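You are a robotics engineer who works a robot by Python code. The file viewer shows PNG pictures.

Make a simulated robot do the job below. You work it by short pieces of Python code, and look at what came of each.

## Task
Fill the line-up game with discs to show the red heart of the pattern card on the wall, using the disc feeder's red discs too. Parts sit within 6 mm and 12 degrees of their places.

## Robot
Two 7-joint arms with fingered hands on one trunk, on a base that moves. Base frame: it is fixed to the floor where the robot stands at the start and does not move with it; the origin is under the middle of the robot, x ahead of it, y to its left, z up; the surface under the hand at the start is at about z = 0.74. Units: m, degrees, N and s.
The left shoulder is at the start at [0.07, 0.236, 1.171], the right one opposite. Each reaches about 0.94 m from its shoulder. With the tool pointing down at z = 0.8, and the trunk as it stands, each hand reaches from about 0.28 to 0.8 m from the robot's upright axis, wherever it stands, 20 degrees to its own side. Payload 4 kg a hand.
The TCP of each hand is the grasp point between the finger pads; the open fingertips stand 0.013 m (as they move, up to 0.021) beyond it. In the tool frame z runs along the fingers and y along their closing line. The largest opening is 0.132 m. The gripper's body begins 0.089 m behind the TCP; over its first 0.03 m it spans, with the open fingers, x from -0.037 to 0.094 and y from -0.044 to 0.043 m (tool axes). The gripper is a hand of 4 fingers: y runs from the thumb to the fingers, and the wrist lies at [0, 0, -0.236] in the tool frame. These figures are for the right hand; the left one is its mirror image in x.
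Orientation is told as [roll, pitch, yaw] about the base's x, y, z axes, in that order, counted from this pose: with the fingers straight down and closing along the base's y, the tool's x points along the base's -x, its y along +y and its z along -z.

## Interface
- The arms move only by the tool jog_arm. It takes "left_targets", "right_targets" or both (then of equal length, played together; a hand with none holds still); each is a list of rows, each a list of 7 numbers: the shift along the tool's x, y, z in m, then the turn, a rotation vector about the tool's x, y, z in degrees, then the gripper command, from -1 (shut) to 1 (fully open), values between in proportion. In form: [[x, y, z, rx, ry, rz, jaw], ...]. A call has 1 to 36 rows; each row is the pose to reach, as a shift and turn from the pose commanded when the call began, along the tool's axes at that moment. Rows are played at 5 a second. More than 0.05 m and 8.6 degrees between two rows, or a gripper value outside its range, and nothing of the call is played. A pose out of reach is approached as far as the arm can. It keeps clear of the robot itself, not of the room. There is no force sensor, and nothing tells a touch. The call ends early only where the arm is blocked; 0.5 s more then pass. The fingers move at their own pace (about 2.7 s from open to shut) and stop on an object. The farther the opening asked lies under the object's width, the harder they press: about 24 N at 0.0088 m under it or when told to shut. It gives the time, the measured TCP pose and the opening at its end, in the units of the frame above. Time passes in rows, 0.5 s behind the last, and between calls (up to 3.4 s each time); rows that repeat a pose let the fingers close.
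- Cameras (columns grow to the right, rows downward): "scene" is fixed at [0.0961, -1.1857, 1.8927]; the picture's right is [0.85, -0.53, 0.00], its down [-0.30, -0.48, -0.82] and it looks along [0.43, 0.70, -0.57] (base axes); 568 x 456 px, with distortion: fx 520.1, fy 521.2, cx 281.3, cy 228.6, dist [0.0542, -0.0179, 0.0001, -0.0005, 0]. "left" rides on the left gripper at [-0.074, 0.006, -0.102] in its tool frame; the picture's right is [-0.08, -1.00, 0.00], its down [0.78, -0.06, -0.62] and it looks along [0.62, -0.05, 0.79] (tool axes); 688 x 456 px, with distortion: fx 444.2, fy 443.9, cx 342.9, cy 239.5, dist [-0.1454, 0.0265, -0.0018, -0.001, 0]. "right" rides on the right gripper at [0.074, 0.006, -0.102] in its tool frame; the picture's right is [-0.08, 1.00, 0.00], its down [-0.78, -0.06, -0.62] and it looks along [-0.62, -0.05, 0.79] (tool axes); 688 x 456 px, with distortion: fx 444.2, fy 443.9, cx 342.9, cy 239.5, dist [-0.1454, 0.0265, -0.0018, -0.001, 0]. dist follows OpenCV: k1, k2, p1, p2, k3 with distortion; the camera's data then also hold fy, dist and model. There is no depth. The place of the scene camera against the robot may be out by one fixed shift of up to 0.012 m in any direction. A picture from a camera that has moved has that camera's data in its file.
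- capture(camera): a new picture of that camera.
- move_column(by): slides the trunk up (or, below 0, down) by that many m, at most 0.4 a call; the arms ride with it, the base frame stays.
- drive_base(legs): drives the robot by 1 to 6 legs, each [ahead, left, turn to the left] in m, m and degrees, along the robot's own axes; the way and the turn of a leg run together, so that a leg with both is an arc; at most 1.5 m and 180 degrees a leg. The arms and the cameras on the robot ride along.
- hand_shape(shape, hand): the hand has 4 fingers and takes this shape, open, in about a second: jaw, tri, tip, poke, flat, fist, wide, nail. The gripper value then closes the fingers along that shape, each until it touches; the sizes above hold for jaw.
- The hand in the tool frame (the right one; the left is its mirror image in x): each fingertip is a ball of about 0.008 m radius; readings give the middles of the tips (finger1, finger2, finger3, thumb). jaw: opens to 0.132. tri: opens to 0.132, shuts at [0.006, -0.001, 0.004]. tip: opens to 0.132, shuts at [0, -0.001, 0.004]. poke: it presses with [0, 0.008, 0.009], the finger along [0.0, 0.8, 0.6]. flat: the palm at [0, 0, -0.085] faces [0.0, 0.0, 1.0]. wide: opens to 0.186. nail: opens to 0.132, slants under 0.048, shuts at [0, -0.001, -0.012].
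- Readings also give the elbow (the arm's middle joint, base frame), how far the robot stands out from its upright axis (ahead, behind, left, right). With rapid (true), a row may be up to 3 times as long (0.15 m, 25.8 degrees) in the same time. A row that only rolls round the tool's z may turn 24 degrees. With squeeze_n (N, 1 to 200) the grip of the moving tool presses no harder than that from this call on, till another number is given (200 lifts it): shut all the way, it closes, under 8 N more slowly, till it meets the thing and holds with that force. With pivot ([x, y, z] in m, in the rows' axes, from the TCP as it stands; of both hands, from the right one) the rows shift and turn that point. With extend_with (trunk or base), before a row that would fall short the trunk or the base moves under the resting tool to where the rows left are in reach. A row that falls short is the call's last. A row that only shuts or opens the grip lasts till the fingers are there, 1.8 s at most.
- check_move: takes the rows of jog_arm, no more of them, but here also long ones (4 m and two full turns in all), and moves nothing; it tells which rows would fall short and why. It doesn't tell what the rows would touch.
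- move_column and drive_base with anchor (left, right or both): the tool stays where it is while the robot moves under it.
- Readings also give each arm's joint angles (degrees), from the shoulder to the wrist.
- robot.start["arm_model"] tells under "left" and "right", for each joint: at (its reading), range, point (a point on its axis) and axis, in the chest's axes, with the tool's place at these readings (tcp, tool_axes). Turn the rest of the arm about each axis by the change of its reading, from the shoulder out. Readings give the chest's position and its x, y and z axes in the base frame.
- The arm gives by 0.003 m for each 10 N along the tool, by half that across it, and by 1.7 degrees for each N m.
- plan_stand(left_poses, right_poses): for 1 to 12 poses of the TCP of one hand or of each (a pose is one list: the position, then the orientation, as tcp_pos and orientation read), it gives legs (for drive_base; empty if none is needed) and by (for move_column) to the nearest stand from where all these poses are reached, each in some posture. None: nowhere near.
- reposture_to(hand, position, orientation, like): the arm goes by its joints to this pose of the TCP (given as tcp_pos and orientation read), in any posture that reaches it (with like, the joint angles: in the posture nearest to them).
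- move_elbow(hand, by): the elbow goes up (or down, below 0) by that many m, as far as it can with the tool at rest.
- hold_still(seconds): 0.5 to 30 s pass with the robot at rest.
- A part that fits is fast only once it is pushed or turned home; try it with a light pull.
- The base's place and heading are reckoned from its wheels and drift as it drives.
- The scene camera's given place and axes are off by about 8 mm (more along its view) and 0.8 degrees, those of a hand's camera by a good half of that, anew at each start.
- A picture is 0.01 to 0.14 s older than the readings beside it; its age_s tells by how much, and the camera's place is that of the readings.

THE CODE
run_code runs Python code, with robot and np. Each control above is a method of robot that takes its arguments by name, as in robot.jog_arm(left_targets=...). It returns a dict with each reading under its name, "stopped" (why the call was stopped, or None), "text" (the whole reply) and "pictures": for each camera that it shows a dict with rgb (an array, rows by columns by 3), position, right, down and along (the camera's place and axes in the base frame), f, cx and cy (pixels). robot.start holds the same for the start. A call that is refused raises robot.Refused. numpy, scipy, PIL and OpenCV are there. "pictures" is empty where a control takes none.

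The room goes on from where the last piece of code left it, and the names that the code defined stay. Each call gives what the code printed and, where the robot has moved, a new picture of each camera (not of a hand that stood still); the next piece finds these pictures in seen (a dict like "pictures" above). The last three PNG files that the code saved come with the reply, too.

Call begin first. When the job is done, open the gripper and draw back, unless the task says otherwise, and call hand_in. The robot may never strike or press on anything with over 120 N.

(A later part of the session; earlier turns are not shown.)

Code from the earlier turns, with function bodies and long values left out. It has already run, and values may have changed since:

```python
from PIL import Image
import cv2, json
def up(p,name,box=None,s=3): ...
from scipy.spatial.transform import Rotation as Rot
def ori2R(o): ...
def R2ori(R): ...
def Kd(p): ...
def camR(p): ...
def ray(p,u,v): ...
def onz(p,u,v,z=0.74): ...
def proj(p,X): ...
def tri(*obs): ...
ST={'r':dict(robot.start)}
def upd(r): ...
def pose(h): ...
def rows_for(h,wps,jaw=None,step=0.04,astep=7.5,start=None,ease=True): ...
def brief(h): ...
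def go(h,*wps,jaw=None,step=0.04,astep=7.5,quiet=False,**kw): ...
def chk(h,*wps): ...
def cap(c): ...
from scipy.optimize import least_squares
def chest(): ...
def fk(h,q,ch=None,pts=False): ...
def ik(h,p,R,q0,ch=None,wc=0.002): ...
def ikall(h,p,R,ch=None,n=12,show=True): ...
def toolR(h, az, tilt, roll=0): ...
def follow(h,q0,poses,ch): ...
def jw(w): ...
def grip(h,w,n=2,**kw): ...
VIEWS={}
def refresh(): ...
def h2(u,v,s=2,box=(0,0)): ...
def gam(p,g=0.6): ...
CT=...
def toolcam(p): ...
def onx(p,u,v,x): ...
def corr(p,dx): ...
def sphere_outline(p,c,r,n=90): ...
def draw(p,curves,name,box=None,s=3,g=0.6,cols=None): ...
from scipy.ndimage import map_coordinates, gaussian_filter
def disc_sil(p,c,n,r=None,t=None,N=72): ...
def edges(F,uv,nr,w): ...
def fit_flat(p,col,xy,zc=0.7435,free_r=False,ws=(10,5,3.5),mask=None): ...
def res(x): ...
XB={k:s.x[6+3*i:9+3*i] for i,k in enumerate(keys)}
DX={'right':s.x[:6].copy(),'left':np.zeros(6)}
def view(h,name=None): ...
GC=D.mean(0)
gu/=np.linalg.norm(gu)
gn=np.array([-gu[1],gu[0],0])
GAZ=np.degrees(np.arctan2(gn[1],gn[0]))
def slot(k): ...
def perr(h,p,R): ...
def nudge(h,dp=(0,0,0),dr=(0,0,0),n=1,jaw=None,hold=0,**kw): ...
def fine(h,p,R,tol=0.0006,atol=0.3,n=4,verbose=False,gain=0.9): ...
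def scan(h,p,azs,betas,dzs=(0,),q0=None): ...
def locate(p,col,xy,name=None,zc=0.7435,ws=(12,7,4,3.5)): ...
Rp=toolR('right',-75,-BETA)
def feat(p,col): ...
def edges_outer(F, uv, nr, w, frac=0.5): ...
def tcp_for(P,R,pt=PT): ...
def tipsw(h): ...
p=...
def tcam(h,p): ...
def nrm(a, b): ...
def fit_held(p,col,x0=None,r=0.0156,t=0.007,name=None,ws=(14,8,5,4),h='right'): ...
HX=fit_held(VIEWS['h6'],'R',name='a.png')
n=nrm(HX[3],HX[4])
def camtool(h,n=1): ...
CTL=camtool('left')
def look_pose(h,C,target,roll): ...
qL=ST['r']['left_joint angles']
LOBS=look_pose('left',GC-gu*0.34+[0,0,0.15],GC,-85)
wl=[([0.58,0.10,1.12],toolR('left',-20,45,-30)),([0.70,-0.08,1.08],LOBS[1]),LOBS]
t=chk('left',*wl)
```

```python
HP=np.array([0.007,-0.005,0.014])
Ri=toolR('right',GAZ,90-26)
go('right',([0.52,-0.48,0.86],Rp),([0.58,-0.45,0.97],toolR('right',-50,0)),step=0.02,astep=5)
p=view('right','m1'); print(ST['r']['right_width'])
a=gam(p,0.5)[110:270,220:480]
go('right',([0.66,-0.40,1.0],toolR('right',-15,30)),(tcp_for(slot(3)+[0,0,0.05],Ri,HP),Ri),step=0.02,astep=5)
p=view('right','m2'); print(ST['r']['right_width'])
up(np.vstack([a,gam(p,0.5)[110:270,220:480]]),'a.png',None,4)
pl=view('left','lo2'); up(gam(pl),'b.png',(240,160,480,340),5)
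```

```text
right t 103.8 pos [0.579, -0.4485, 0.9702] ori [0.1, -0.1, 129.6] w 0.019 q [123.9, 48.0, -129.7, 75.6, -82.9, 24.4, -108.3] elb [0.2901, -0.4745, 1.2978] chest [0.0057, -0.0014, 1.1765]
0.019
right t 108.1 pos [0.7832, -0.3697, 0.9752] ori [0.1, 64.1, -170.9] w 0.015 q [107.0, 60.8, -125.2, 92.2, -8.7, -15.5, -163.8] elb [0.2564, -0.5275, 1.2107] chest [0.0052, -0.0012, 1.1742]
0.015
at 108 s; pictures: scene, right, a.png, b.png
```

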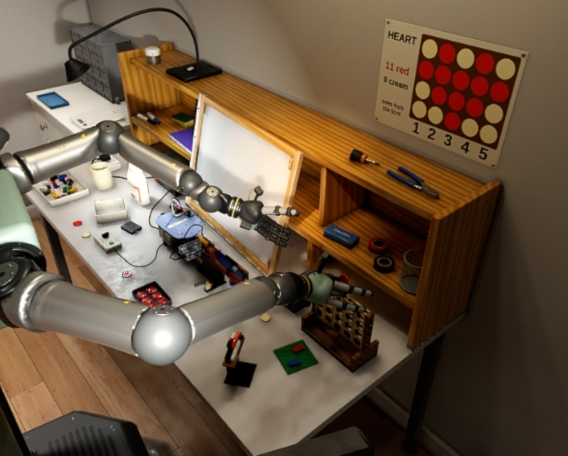

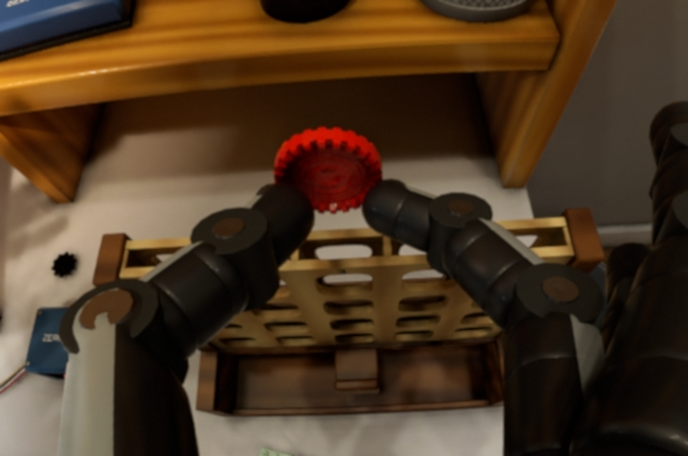

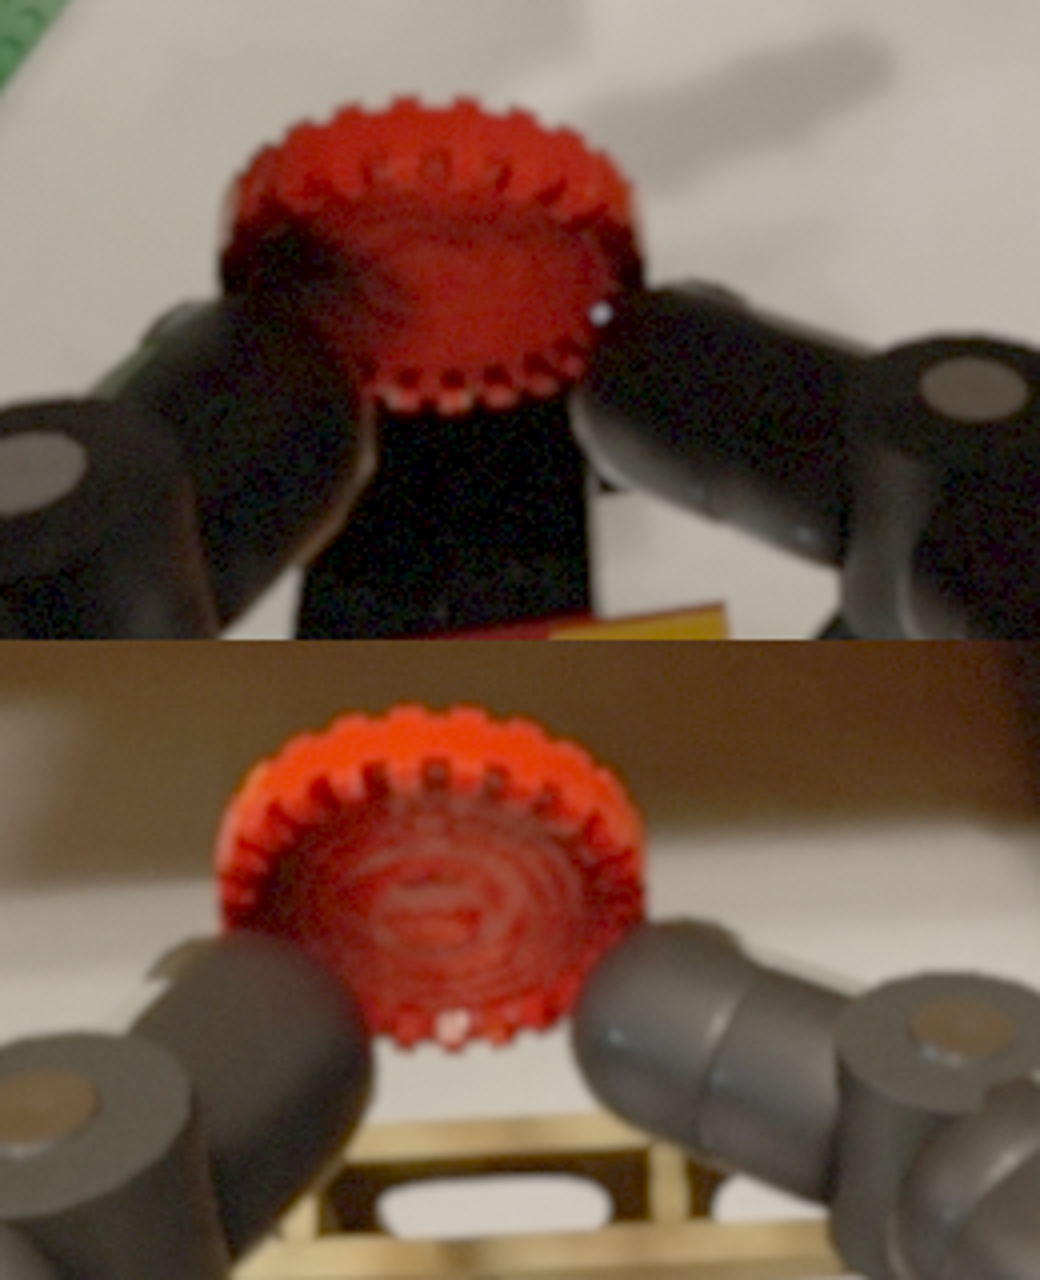

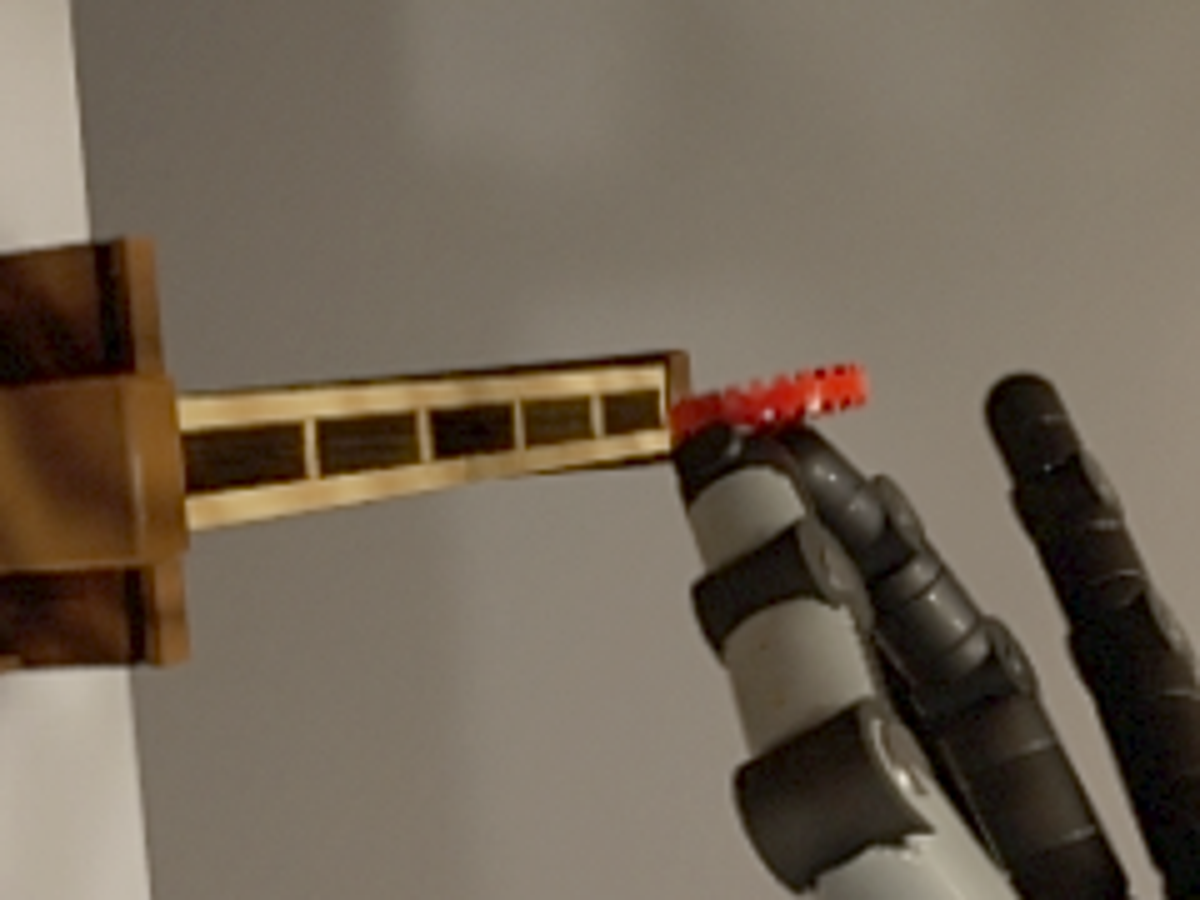

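```python
GR=np.array([gu,gn,[0,0,1]]).T   # game axes: u (to the right), n (away), z
def G2W(x): return GC+np.array(x,float)@GR.T
def W2G(x): return (np.array(x,float)-GC)@GR
l1=VIEWS['lo1']
f4=lambda u,v:h2(u,v,4,(220,130))
LP=[(G2W([-0.0555,0,0]),f4(327,480)),(G2W([-0.0185,0,0]),f4(419,470)),(G2W([0.0185,0,0]),f4(493,461)),(G2W([0.0555,0,0]),f4(556,453)),
    (XB['gp1'],(122.5,345.5)),(XB['gp2'],(198.5,346)),(XB['gp4'],(193,436.5))]
def f(dx): 
    return np.r_[((proj(corr(l1,dx),[a for a,b in LP])-[b for a,b in LP])/np.array([.3,.3,.3,.3,1.5,1.5,1.5])[:,None]).ravel(),dx[:3]/0.005,dx[3:]/np.radians(0.6)]
s=least_squares(f,np.zeros(6),x_scale=0.001); print(s.x[:3],np.degrees(s.x[3:]),s.fun.round(1))
DXL=s.x.copy(); l1c=corr(l1,DXL); print('cam in game',W2G(l1c['position']))
line=lambda a,b,n=30:G2W(np.linspace(a,b,n))
cur=[proj(l1c,line([-0.092,n_,0],[0.092,n_,0])) for n_ in (-0.0085,-0.0045,0.0045,0.0085)]+[proj(l1c,line([-0.106,n_,0],[-0.106,n_,-0.185])) for n_ in (-0.012,0,0.012)]
cur+=[sphere_outline(l1c,l1['tcp']+l1['R']@l1['tips'][i],rr) for i,rr in ((0,0.008),(1,0.008),(3,0.0093))]
draw(l1c,cur,'a.png',(100,190,400,340),5);
```

```text
[ 0.0062 -0.0053  0.0003] [-0.299   0.239  -0.0943] [ 0.4  0.1 -0.7 -0.4  0.1 -0.2  0.2  0.3  1.  -0.3 -0.9  0.2 -0.1  0.8  1.2 -1.1  0.1 -0.5  0.4 -0.2]
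cam in game [-0.3368  0.0053  0.1589]
at 108 s; pictures: a.png
```

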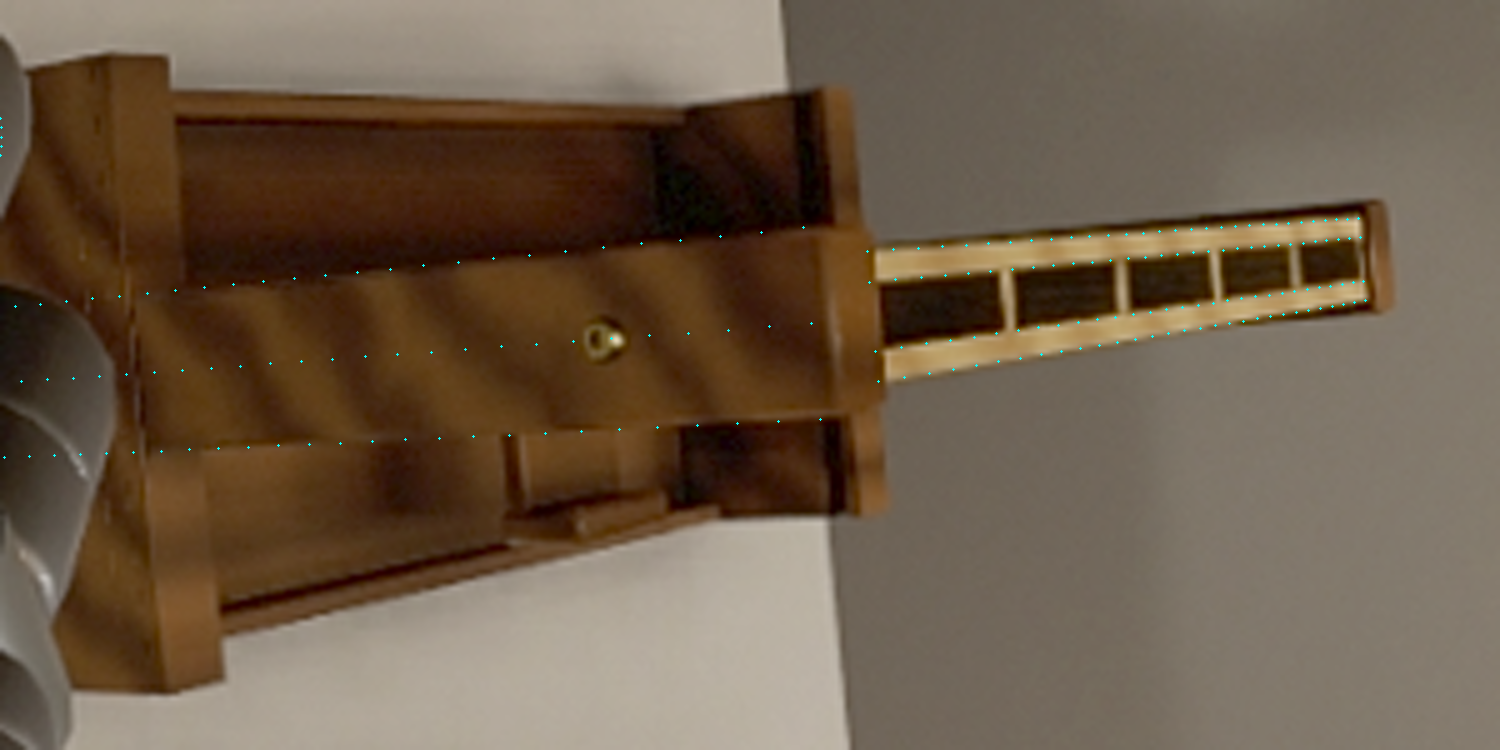

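```python
LREF={'cam':l1c,'img':l1['rgb']}
def lgray(a):
    g=np.log(a.astype(np.float32).mean(2)+12); return cv2.GaussianBlur(g,(0,0),0.8)-cv2.GaussianBlur(g,(0,0),6)
def side_cam(pl):
    ref=LREF['cam']; pts=proj(ref,G2W([[-0.106,0,-0.15],[-0.085,0,0]])); u0,u1=int(pts[0,0]),int(pts[1,0]); v0,v1=int(pts[:,1].min()-30),int(pts[:,1].max()+30)
    T=lgray(LREF['img'])[v0:v1,u0:u1]; I=lgray(pl['rgb'])
    m=cv2.matchTemplate(I[v0-20:v1+20,u0-20:u1+20],T,cv2.TM_CCOEFF_NORMED); iy,ix=np.unravel_index(m.argmax(),m.shape)
    W=np.array([[1,0,u0+ix-20],[0,1,v0+iy-20]],np.float32)
    cc,W=cv2.findTransformECC(T,I,W,cv2.MOTION_TRANSLATION,(3,60,1e-5),None,1)
    d=np.array([W[0,2]-u0,W[1,2]-v0]); dist=np.linalg.norm(G2W([-0.106,0,-0.04])-ref['position'])*0.97
    q=corr(ref,np.r_[-d*dist/444,0,0,0,0]); q['rgb']=pl['rgb']; q['shift']=d; q['cc']=cc; return q
def rect(q,u,nr=(-0.03,0.02),zr=(-0.015,0.075),px=0.000125,img=None):
    ns=np.arange(nr[0],nr[1],px); zs=np.arange(zr[1],zr[0],-px); N,Z=np.meshgrid(ns,zs)
    uv=proj(q,G2W(np.c_[np.full(N.size,u),N.ravel(),Z.ravel()])).reshape(*N.shape,2).astype(np.float32)
    return cv2.remap(q['rgb'] if img is None else img,uv[...,0],uv[...,1],cv2.INTER_CUBIC),ns,zs
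def sidefeat(q,col):
    a=gaussian_filter(q['rgb'].astype(np.float32),(0.4,0.4,0)); R_,G_,B_=a[...,0],a[...,1],a[...,2]
    if col=='R': return ((R_-G_)/(R_+G_+15)).astype(np.float32)
    return ((R_+G_)/510).astype(np.float32)
def side_fit(q,col,u,zguess,name=None):
    im,ns,zs=rect(q,u,zr=(-0.012,max(0.045,zguess+0.025))); F,_,_=rect(q,u,zr=(-0.012,max(0.045,zguess+0.025)),img=sidefeat(q,col))
    out=None; pts=[]
    if col=='R':
        M=F>0.45; lab,nl=__import__('scipy.ndimage',fromlist=['label']).label(M)
        if nl:
            k=np.bincount(lab.ravel())[1:].argmax()+1; M=lab==k; rows=np.nonzero(M.sum(1)>20)[0]; zt,zb=zs[rows[0]],zs[rows[-1]]
            for i in rows[12:-12:4]:
                j=np.nonzero(M[i])[0]; pts.append((zs[i],ns[j[-1]],ns[j[0]]))
            pts=np.array(pts); zc=zt-0.0172
            s=least_squares(lambda y:(y[0]+y[1]*(pts[:,0]-zc)-pts[:,1])*1000,[pts[:,1].mean(),0],loss='cauchy',f_scale=0.4,x_scale=[.001,.01])
            th=np.median((pts[:,1]-pts[:,2])[:len(pts)//4])
            out=dict(n=s.x[0]-0.0035,z=zc,lean=np.degrees(np.arctan(s.x[1])),thick=th,len=zt-zb)
    im=gam({'rgb':im},0.7).copy()
    for n_ in (-0.0044,0.0044):
        j=int(round((n_-ns[0])/0.000125)); im[::8,j]=(0,255,255); im[1::8,j]=(0,255,255)
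    for z_ in np.arange(0,0.06,0.01):
        i=int(round((zs[0]-z_)/0.000125))
        if 0<=i<len(im): im[i,-(60 if z_==0 else 25):]=(0,255,255)
    if name: Image.fromarray(im).save(name)
    return out,im
q=side_cam(VIEWS['lo2']); print(q['shift'],q['cc'])
print(side_fit(q,'R',0.0,0.05,'a.png')[0])
HX=fit_held(VIEWS['m2'],'R',[0.006,-0.005,0.014,20,0],r=0.016,name='b.png'); p=VIEWS['m2']; print(W2G(p['tcp']+p['R']@HX[:3]))
```

```text
[ 0.2276 -0.1631] 0.9537750142788697
{'n': np.float64(5.531005032800764e-05), 'z': np.float64(0.050175000000000004), 'lean': np.float64(7.362817449169316), 'thick': np.float64(0.006062500000000005), 'len': np.float64(0.03212500000000003)}
  held [ 0.0077 -0.005   0.014  22.3244  1.6023] res 0.45 69
[-0.0006  0.0004  0.0508]
at 108 s; pictures: a.png, b.png
```

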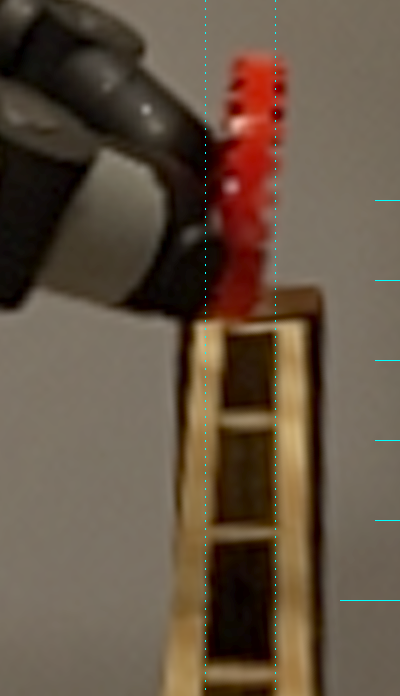

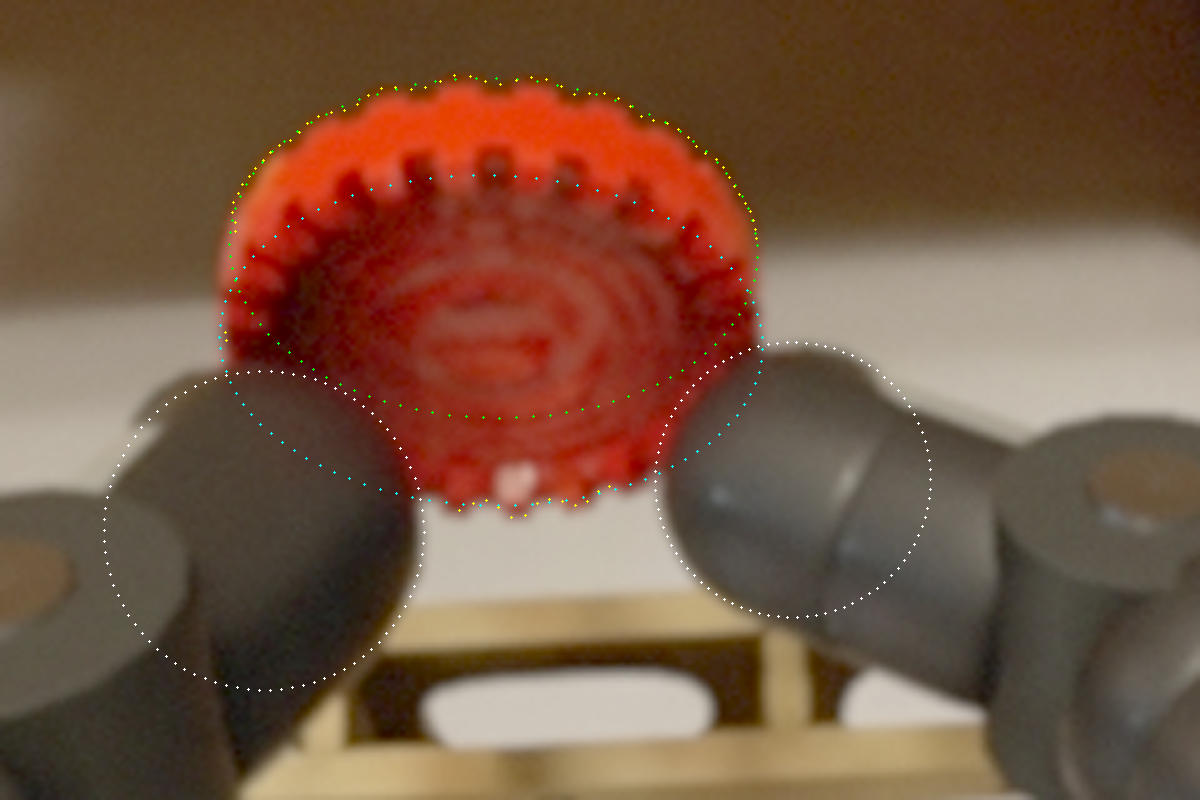

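```python
def gnudge(d=(0,0,0),lean=0,HPt=None,n=1,hold=1,**kw):
    # shift the held disc by d (game axes) and raise the tool's tilt by lean degrees about the disc's middle
    pm,Rm=pose('right'); c=pm+Rm@(HX[:3] if HPt is None else HPt)
    rv=gu*lean; Rr_=Rot.from_rotvec(rv,degrees=True).as_matrix()
    dp=c+Rr_@(pm-c)-pm+GR@np.array(d,float)
    return nudge('right',dp,rv,n=n,hold=hold,**kw)
print((Rot.from_rotvec(gu*6,degrees=True).as_matrix()@Ri)[:,2],Ri[:,2])
gnudge([0.0005,0,-0.028],lean=6,n=5); brief('right')
q=side_cam(view('left')); o,im=side_fit(q,'R',0,0.022,'a.png'); print(o,q['shift'])
p=view('right','m3'); HX=fit_held(p,'R',HX,r=0.016); print(W2G(p['tcp']+p['R']@HX[:3]))
```

```text
[ 0.9291  0.1406 -0.342 ] [ 0.8887  0.1345 -0.4384]
right t 109.5 pos [0.7842, -0.3707, 0.9456] ori [0.4, 70.2, -170.6] w 0.0162 q [99.6, 60.5, -127.2, 91.1, 6.6, -18.3, -168.7] elb [0.2632, -0.5248, 1.1908] chest [0.0052, -0.0011, 1.1776]
{'n': np.float64(0.0005447784618134222), 'z': np.float64(0.022424999999999994), 'lean': np.float64(2.2813055923017873), 'thick': np.float64(0.006937500000000006), 'len': np.float64(0.03287500000000003)} [ 0.2687 -0.0146]
  held [ 0.0086 -0.005   0.0105 18.9279  2.1916] res 0.43 68
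[ 0.0007 -0.0019  0.025 ]
at 110 s; pictures: scene, right, a.png
```

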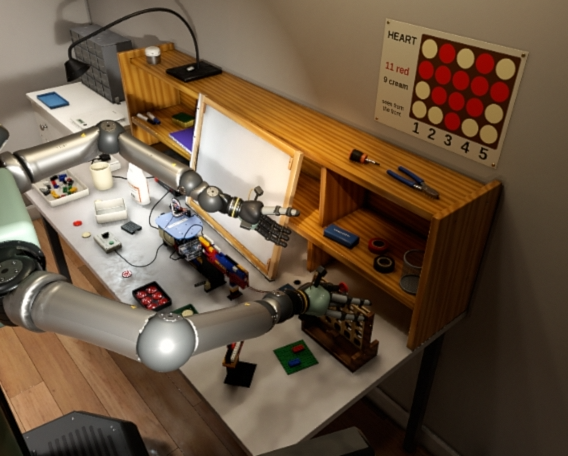

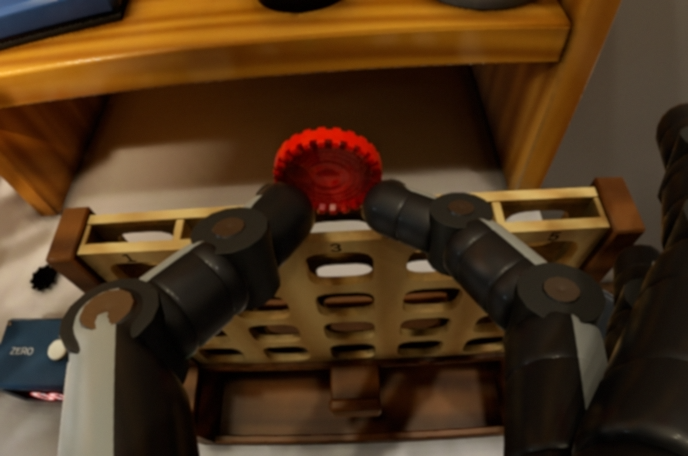

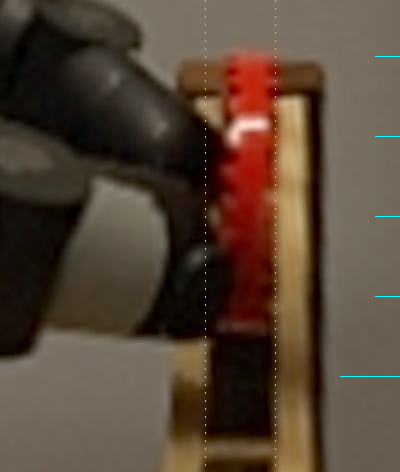

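```python
HX=np.array([0.0077,-0.005,0.014,20,0])
gnudge([0.0,-0.0002,-0.010],n=4); brief('right')
q=side_cam(view('left')); o,im=side_fit(q,'R',0,0.012,'a.png'); print(o,q['shift'])
```

```text
right t 110.7 pos [0.7837, -0.3707, 0.9353] ori [0.3, 70.1, -170.5] w 0.0162 q [98.2, 60.0, -127.3, 90.2, 8.1, -18.2, -169.0] elb [0.2652, -0.5262, 1.1858] chest [0.0051, -0.0011, 1.1776]
{'n': np.float64(0.00030794960656790535), 'z': np.float64(0.014549999999999987), 'lean': np.float64(1.4665544290179249), 'thick': np.float64(0.006500000000000006), 'len': np.float64(0.03450000000000003)} [ 0.2873 -0.0365]
at 111 s; pictures: scene, right, a.png
```

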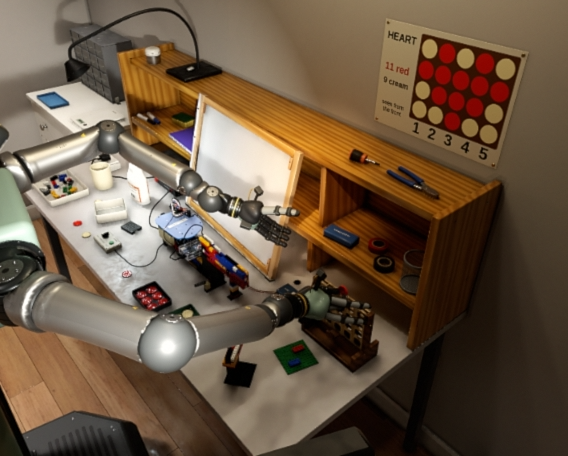

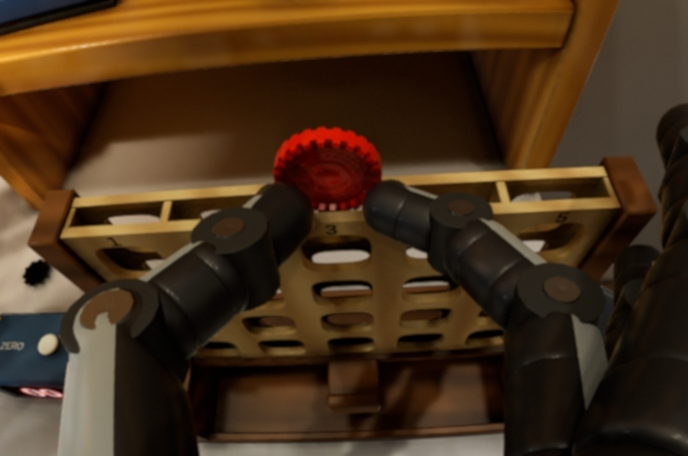

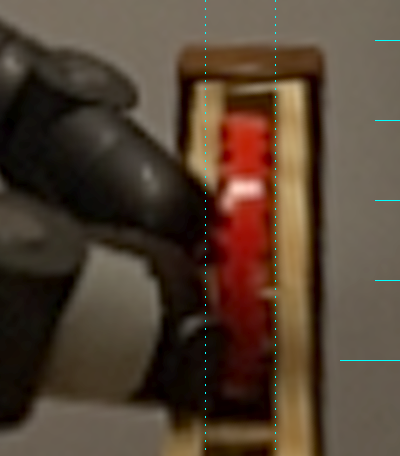

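```python
gnudge([0,0,-0.0015]); grip('right',0.046,3)
q=side_cam(view('left')); o,im=side_fit(q,'R',0,0.012,'a.png')
p0,R_=pose('right')
go('right',(p0-gn*0.03+[0,0,0.01],None),(p0-gn*0.10+[0,0,0.02],None),step=0.025)
```

```text
right width 0.0476 tips [[0.0222, 0.1011, -0.0109], [-0.0001, 0.0312, 0.0061], [-0.023, 0.1001, -0.0098], [-0.0003, -0.035, 0.0041]] None
Traceback (most recent call last):
  File "code49", line 3, in <module>
    q=side_cam(view('left')); o,im=side_fit(q,'R',0,0.012,'a.png')
                                   ~~~~~~~~^^^^^^^^^^^^^^^^^^^^^^^
  File "code46", line 27, in side_fit
    k=np.bincount(lab.ravel())[1:].argmax()+1; M=lab==k; rows=np.nonzero(M.sum(1)>20)[0]; zt,zb=zs[rows[0]],zs[rows[-1]]
                                                                                                   ~~~~^^^
IndexError: index 0 is out of bounds for axis 0 with size 0
at 113 s; pictures: scene, right
```

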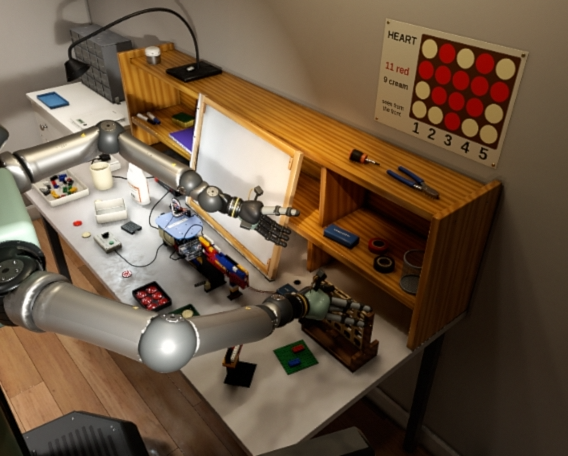

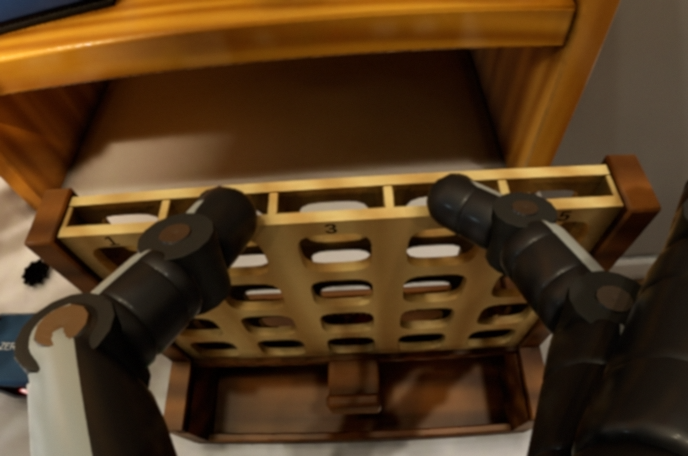

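```python
p0,R_=pose('right')
go('right',(p0-gn*0.03+[0,0,0.01],None),(p0-gn*0.14+[0,0,0.0],None),step=0.025)
p=view('right','chk1'); up(gam(p,0.5),'a.png',(130,20,560,300),3)
```

```text
!! None err [0.0513 0.0103 0.0058] 0.5027910684331849
-0.0002, -0.0332, 0.0043]]
right_joint angles: [112.8, 70.2, -145.5, 107.1, 14.0, -23.2, -173.9]
right_elbow: [0.2033, -0.5592, 1.2107]
right hand out of reach, approached as far as the arm can: row 5 (row 5: joint 3, 7 at its end (1 is at the shoulder); short by 0.008 m and 0.0 degrees)
right joints allow a turn about the tool's z of: [350.0, 0.0]
trunk travel left (down, up): [-0.655, 0.285]
robot x, y, heading: [-0.0004, 0.0042, -0.1]
stands out: [0.807, 0.288, 0.376, 0.637]
chest position: [0.0045, -0.0017, 1.1831]
chest axes: [[1.0, 0.0, -0.004], [0.0, 1.0, 0.0016], [0.004, -0.0016, 1.0]]
right t 114.6 pos [0.697, -0.3815, 0.9403] ori [0.2, 70.0, -171.2] w 0.045 q [112.8, 70.2, -145.5, 107.1, 14.0, -23.2, -173.9] elb [0.2033, -0.5592, 1.2107] chest [0.0045, -0.0017, 1.1831]
at 115 s; pictures: scene, right, a.png
```

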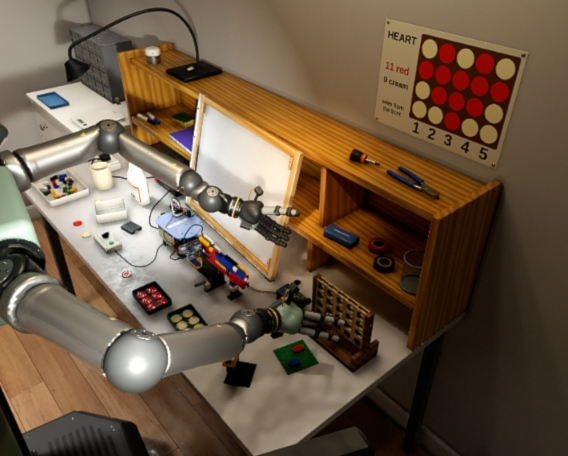

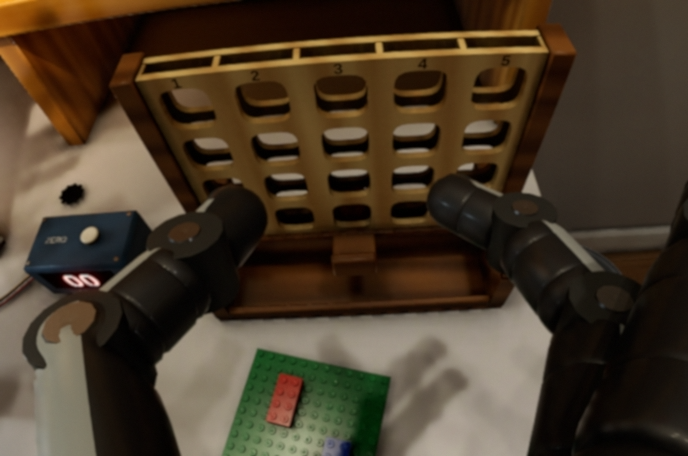

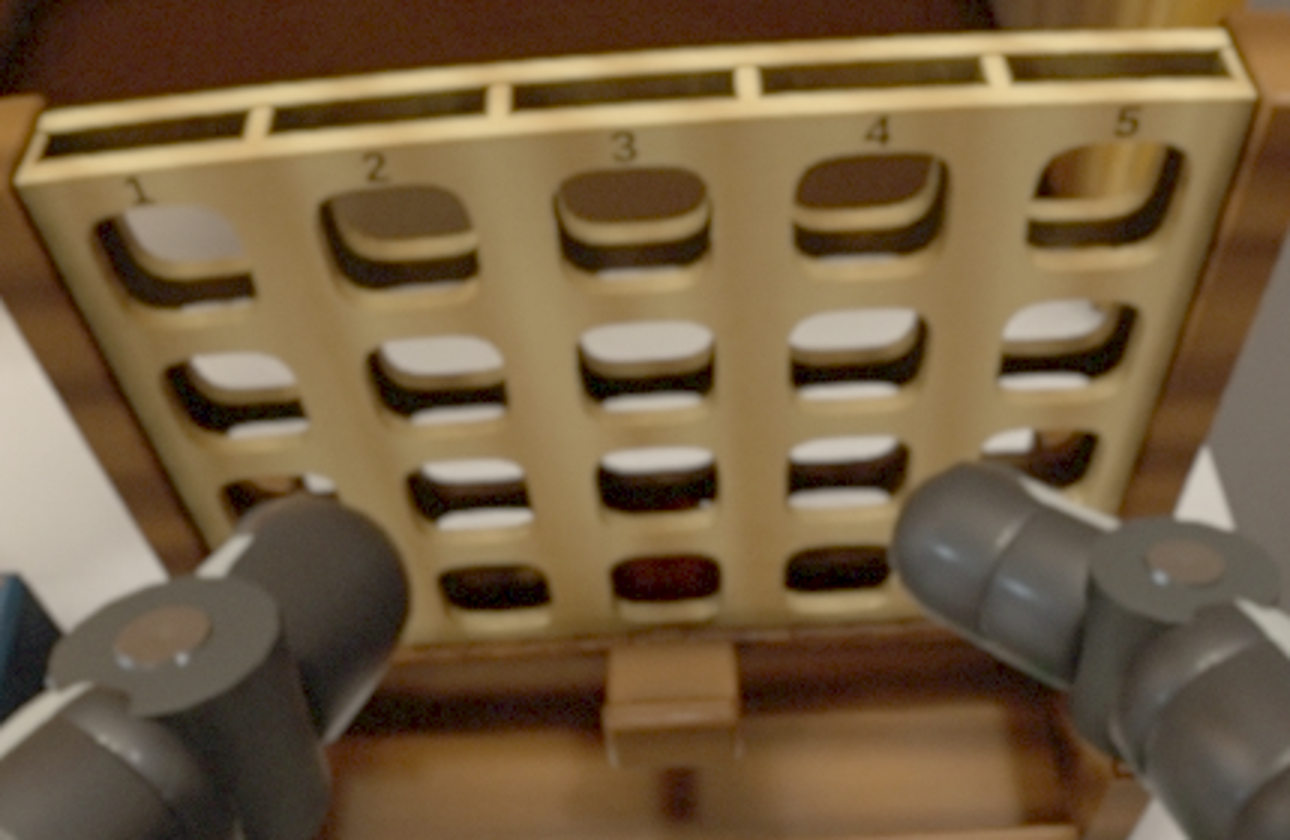

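```python
go('right',([0.69,-0.36,1.0],toolR('right',0,50)),step=0.025)
c,C=chest()
for dz in (-0.06,0,0.08,0.16):
    for tl in (70,78,85):
        out=[]
        for k in (1,3,5):
            R_=toolR('right',GAZ,tl); P_=tcp_for(slot(k)+[0,0,0.012],R_,np.array([0.003,-0.004,0.015]))
            q,ep,ea,mg=ik('right',P_,R_,[100,60,-130,90,5,-18,-165],(c+[0,0,dz],C),wc=0.002); out.append((round(mg),round(ep,3),round(ea,1),q[[2,6]].round().tolist()))
        print(dz,tl,out)
for tl in (75,80):
  for k in (1,3,5):
    R_=toolR('right',GAZ,tl); print(tl,k,chk('right',(tcp_for(slot(k)+[0,0,0.05],R_,HP),R_),(tcp_for(slot(k)+[0,0,0.011],R_,HP),R_))[:150].split('\n')[0])
```

```text
right t 115.7 pos [0.6909, -0.3609, 1.0] ori [-0.2, 50.1, -179.9] w 0.045 q [122.5, 64.1, -126.9, 109.2, -40.1, -22.6, -143.0] elb [0.2263, -0.5354, 1.2622] chest [0.005, -0.0001, 1.1832]
-0.06 70 [(4, np.float64(0.0), np.float64(0.0), [-113.0, -168.0]), (1, np.float64(0.0), np.float64(0.0), [-113.0, -171.0]), (0, np.float64(0.0), np.float64(0.0), [-116.0, -172.0])]
-0.06 78 [(0, np.float64(0.0), np.float64(0.0), [-127.0, -172.0]), (0, np.float64(0.0), np.float64(0.0), [-127.0, -172.0]), (0, np.float64(0.0), np.float64(0.0), [-124.0, -172.0])]
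-0.06 85 [(0, np.float64(0.0), np.float64(0.0), [-143.0, -172.0]), (0, np.float64(0.0), np.float64(0.0), [-138.0, -172.0]), (0, np.float64(0.0), np.float64(0.0), [-128.0, -172.0])]
0 70 [(2, np.float64(0.0), np.float64(0.0), [-119.0, -170.0]), (0, np.float64(0.0), np.float64(0.0), [-118.0, -172.0]), (0, np.float64(0.0), np.float64(0.0), [-118.0, -172.0])]
0 78 [(0, np.float64(0.0), np.float64(0.0), [-134.0, -172.0]), (0, np.float64(0.0), np.float64(0.0), [-131.0, -172.0]), (0, np.float64(0.0), np.float64(0.0), [-124.0, -172.0])]
0 85 [(0, np.float64(0.0), np.float64(0.0), [-146.0, -172.0]), (0, np.float64(0.0), np.float64(0.0), [-138.0, -172.0]), (0, np.float64(0.0), np.float64(0.0), [-125.0, -172.0])]
0.08 70 [(1, np.float64(0.0), np.float64(0.0), [-125.0, -171.0]), (0, np.float64(0.0), np.float64(0.0), [-123.0, -172.0]), (2, np.float64(0.0), np.float64(0.0), [-122.0, -170.0])]
0.08 78 [(0, np.float64(0.0), np.float64(0.0), [-136.0, -172.0]), (0, np.float64(0.0), np.float64(0.0), [-129.0, -172.0]), (2, np.float64(0.0), np.float64(0.0), [-123.0, -170.0])]
0.08 85 [(0, np.float64(0.0), np.float64(0.0), [-143.0, -172.0]), (0, np.float64(0.0), np.float64(0.0), [-132.0, -172.0]), (3, np.float64(0.0), np.float64(0.0), [-122.0, -169.0])]
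0.16 70 [(2, np.float64(0.0), np.float64(0.0), [-128.0, -170.0]), (3, np.float64(0.0), np.float64(0.0), [-125.0, -169.0]), (7, np.float64(0.0), np.float64(0.0), [-124.0, -165.0])]
0.16 78 [(0, np.float64(0.0), np.float64(0.0), [-131.0, -172.0]), (2, np.float64(0.0), np.float64(0.0), [-126.0, -170.0]), (9, np.float64(0.0), np.float64(0.0), [-123.0, -163.0])]
0.16 85 [(0, np.float64(0.0), np.float64(0.0), [-133.0, -172.0]), (3, np.float64(0.0), np.float64(0.0), [-124.0, -169.0]), (12, np.float64(0.0), np.float64(0.0), [-120.0, -160.0])]
75 1 every row is in reach
75 3 every row is in reach
75 5 every row is in reach
80 1 every row is in reach
80 3 every row is in reach
80 5 every row is in reach
at 116 s; pictures: scene, right
```

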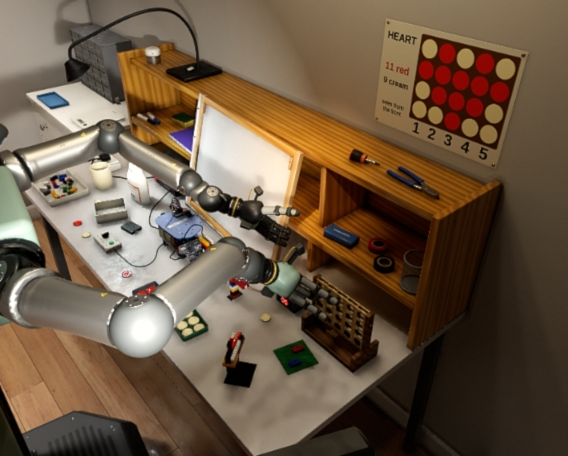

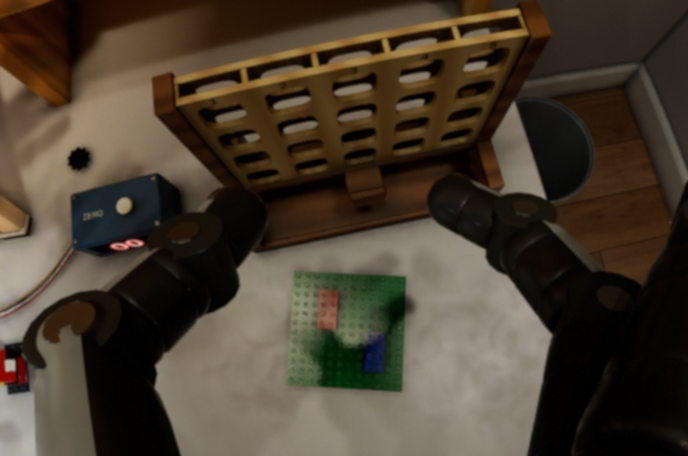

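```python
def locate(p,col,xy,name=None,zt=0.747,ws=(14,8,5,4),r=0.0157,quiet=False):
    F=feat(p,'Rn' if col=='R' else col); x=np.array(xy[:2],float); o=np.array(p['position'])
    th=np.linspace(0,2*np.pi,96,endpoint=False); rad=np.c_[np.cos(th),np.sin(th),0*th]
    ring=lambda y:proj(p,np.r_[y,zt]+r*rad)
    for w in ws:
        c=np.r_[x,zt]; uv=ring(x); tg=np.roll(uv,-1,0)-np.roll(uv,1,0); nr=np.c_[tg[:,1],-tg[:,0]]; nr/=np.linalg.norm(nr,axis=1)[:,None]
        nr*=np.sign(np.einsum('ij,ij->i',nr,uv-uv.mean(0)))[:,None]
        v=o-(c+r*rad); v/=np.linalg.norm(v,axis=1)[:,None]
        sc=np.ptp(uv[:,0])/100
        E,gm=edges_outer(F,uv,nr,max(2.5,w*min(1,sc*1.5))); ok=(np.einsum('ij,ij->i',v,rad)<0.15)&(gm>0.35*np.percentile(gm,80))
        if ok.sum()<8: print('  disc not found'); return x,False
        s=least_squares(lambda y:np.einsum('ij,ij->i',ring(y)-E,nr)[ok],x,loss='cauchy',x_scale=0.001); x=s.x
    uv=ring(x); u,v=uv.mean(0); e=float(np.median(np.abs(s.fun)))
    val=float(np.median(map_coordinates(F,[v+0.6*(uv[:,1]-v),u+0.6*(uv[:,0]-u)],order=1,mode='nearest')))
    good=e<1.3 and ok.sum()>25 and val>(0.3 if col=='R' else 0.2)
    if not quiet or not good: print('  disc',col,x,'res',round(e,2),'n',ok.sum(),'colour',round(val,2),good)
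    if name:
        w=int(np.ptp(uv[:,0])*1.1); box=(max(0,int(u-w)),max(0,int(v-w*0.7)),min(688,int(u+w)),min(456,int(v+w*0.7)))
        draw(p,[uv,E[ok]],name,box,max(2,int(600/(2*w))),cols=[(0,255,255),(255,0,255)])
    return x,good
LBACK=(LOBS[0]+np.array([-0.08,0.11,0.07]),LOBS[1])
go('left',LBACK,quiet=True)
Rp=toolR('right',-75,-12); xy=XB['crm'][:2]
wps=[([0.66,-0.25,0.98],toolR('right',-60,0)),(tcp_for([xy[0],xy[1]-0.02,0.92],Rp),Rp),(tcp_for([*xy,0.79],Rp),Rp,0.02)]
t=chk('right',*wps,(tcp_for([*xy,0.748],Rp),None)); print(t[:100])
if t.startswith('every'):
    go('right',*wps,step=0.03,jaw=jw(0.044))
    p=view('right','h1'); xy,ok=locate(p,'C',xy,'a.png')
```

```text
!! None err [-0.0024 -0.0034  0.0009] 0.3053598928917249
179.8]
right_width: 0.045
right_shape: tip
right_fingertips: [[0.0222, 0.1011, -0.0109], [-0.0001, 0.0312, 0.0061], [-0.0232, 0.1013, -0.0103], [-0.0002, -0.0332, 0.0043]]
right_joint angles: [122.6, 63.9, -126.9, 108.9, -40.2, -22.3, -143.0]
right_elbow: [0.2304, -0.5375, 1.2627]
left joints allow a turn about the tool's z of: [90.0, -330.0]
trunk travel left (down, up): [-0.662, 0.278]
robot x, y, heading: [-0.0004, 0.0042, -0.1]
stands out: [0.723, 0.288, 0.499, 0.618]
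chest position: [0.0051, 0.0009, 1.1814]
chest axes: [[1.0, -0.0002, -0.003], [0.0002, 1.0, 0.0003], [0.003, -0.0003, 1.0]]
every row is in reach
right fingertips at the last pose, as now bent (base frame): [[0.574, -0.223, 
right t 122.2 pos [0.6675, -0.1734, 0.7925] ori [0.4, -12.1, 104.6] w 0.0438 q [93.5, 17.7, -120.2, 53.1, -62.5, 30.8, -64.0] elb [0.4112, -0.3173, 1.1884] chest [0.0049, -0.0001, 1.1838]
  disc C [ 0.6679 -0.1744] res 0.41 n 61 colour 0.38 True
at 122 s; pictures: scene, right, left, a.png
```

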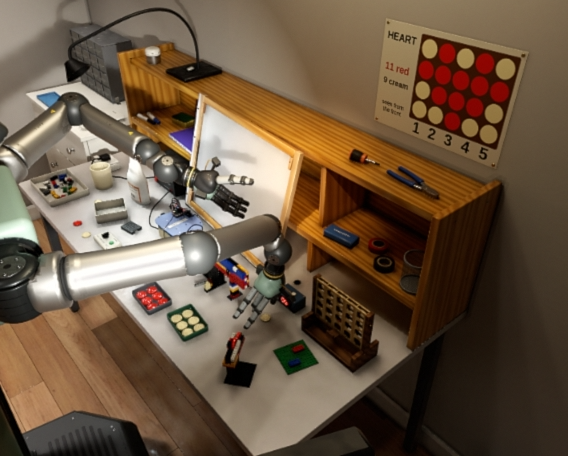

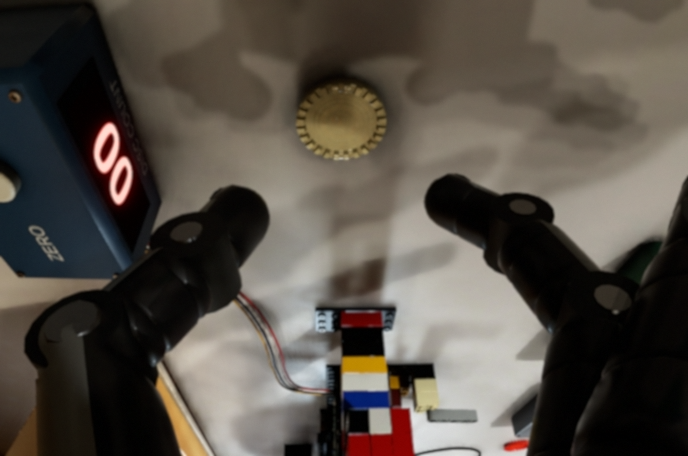

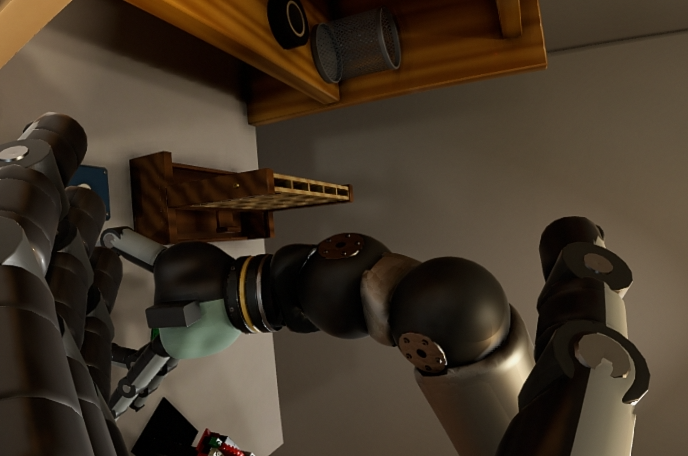

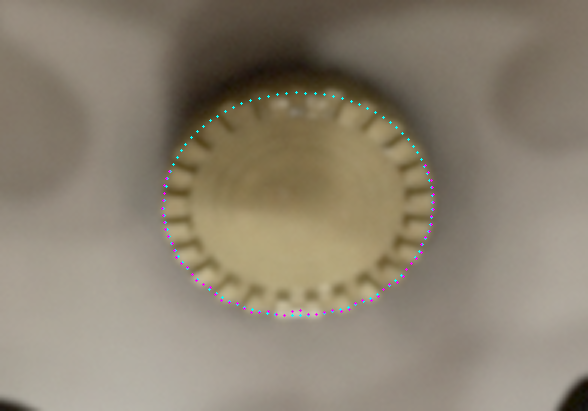

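```python
PN=np.array([0.001,-0.002,0.013])
def pn(h): 
    p,R=pose(h); s_=np.array([1 if h=='right' else -1,1,1]); return p+R@(PN*s_)
def pn_cam(p):  # nail point from the camera's own pose record
    h=p['h']; cp,cR=(CT['pos'],CT['R']) if h=='right' else CTL
    t=tcam(h,p); Rt=camR(p)@camR(t).T; s_=np.array([1 if h=='right' else -1,1,1])
    return np.array(p['position'])+Rt@(PN*s_-t['position'])
d=np.r_[xy,0.751]-pn('right'); nudge('right',d,n=5,hold=1)
p=view('right','h2'); xy,ok=locate(p,'C',xy); print(pn('right'),pn_cam(p))
d=np.r_[xy,0.746]-pn_cam(p); nudge('right',d,n=2,hold=1); print(pn('right'))
for i in range(5):
    z0=pn('right')[2]; nudge('right',[0,0,-0.0015],hold=1); z1=pn('right')[2]
    print(i,pn('right'),tipsw('right')[:,2],ST['r']['right_fingertips'][1],ST['r']['right_fingertips'][3],ST['r']['right_width'])
    if z0-z1<0.0005 and z1<0.7435: break
p=view('right','h3'); xy,ok=locate(p,'C',xy); print(pn_cam(p)); up(gam(p),'a.png',(190,120,510,280),3)
```

```text
disc C [ 0.6684 -0.171 ] res 0.82 n 60 colour 0.39 True
[ 0.6667 -0.1749  0.7522] [ 0.6677 -0.1724  0.751 ]
[ 0.6672 -0.1726  0.7458]
0 [ 0.6671 -0.1726  0.7445] [0.7628 0.7521 0.7723 0.7533] [-0.0003, 0.0306, 0.0057] [-0.0003, -0.032, 0.004] 0.0438
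1 [ 0.6674 -0.1724  0.7416] [0.7599 0.7492 0.7694 0.7504] [-0.0003, 0.0306, 0.0057] [-0.0003, -0.032, 0.004] 0.0438
2 [ 0.6674 -0.1721  0.7413] [0.7595 0.7488 0.7689 0.7502] [-0.0003, 0.0306, 0.0057] [-0.0003, -0.032, 0.004] 0.0438
  disc C [ 0.6674 -0.1715] res 0.82 n 58 colour 0.36 True
[ 0.6665 -0.1721  0.7426]
at 126 s; pictures: scene, right, a.png
```

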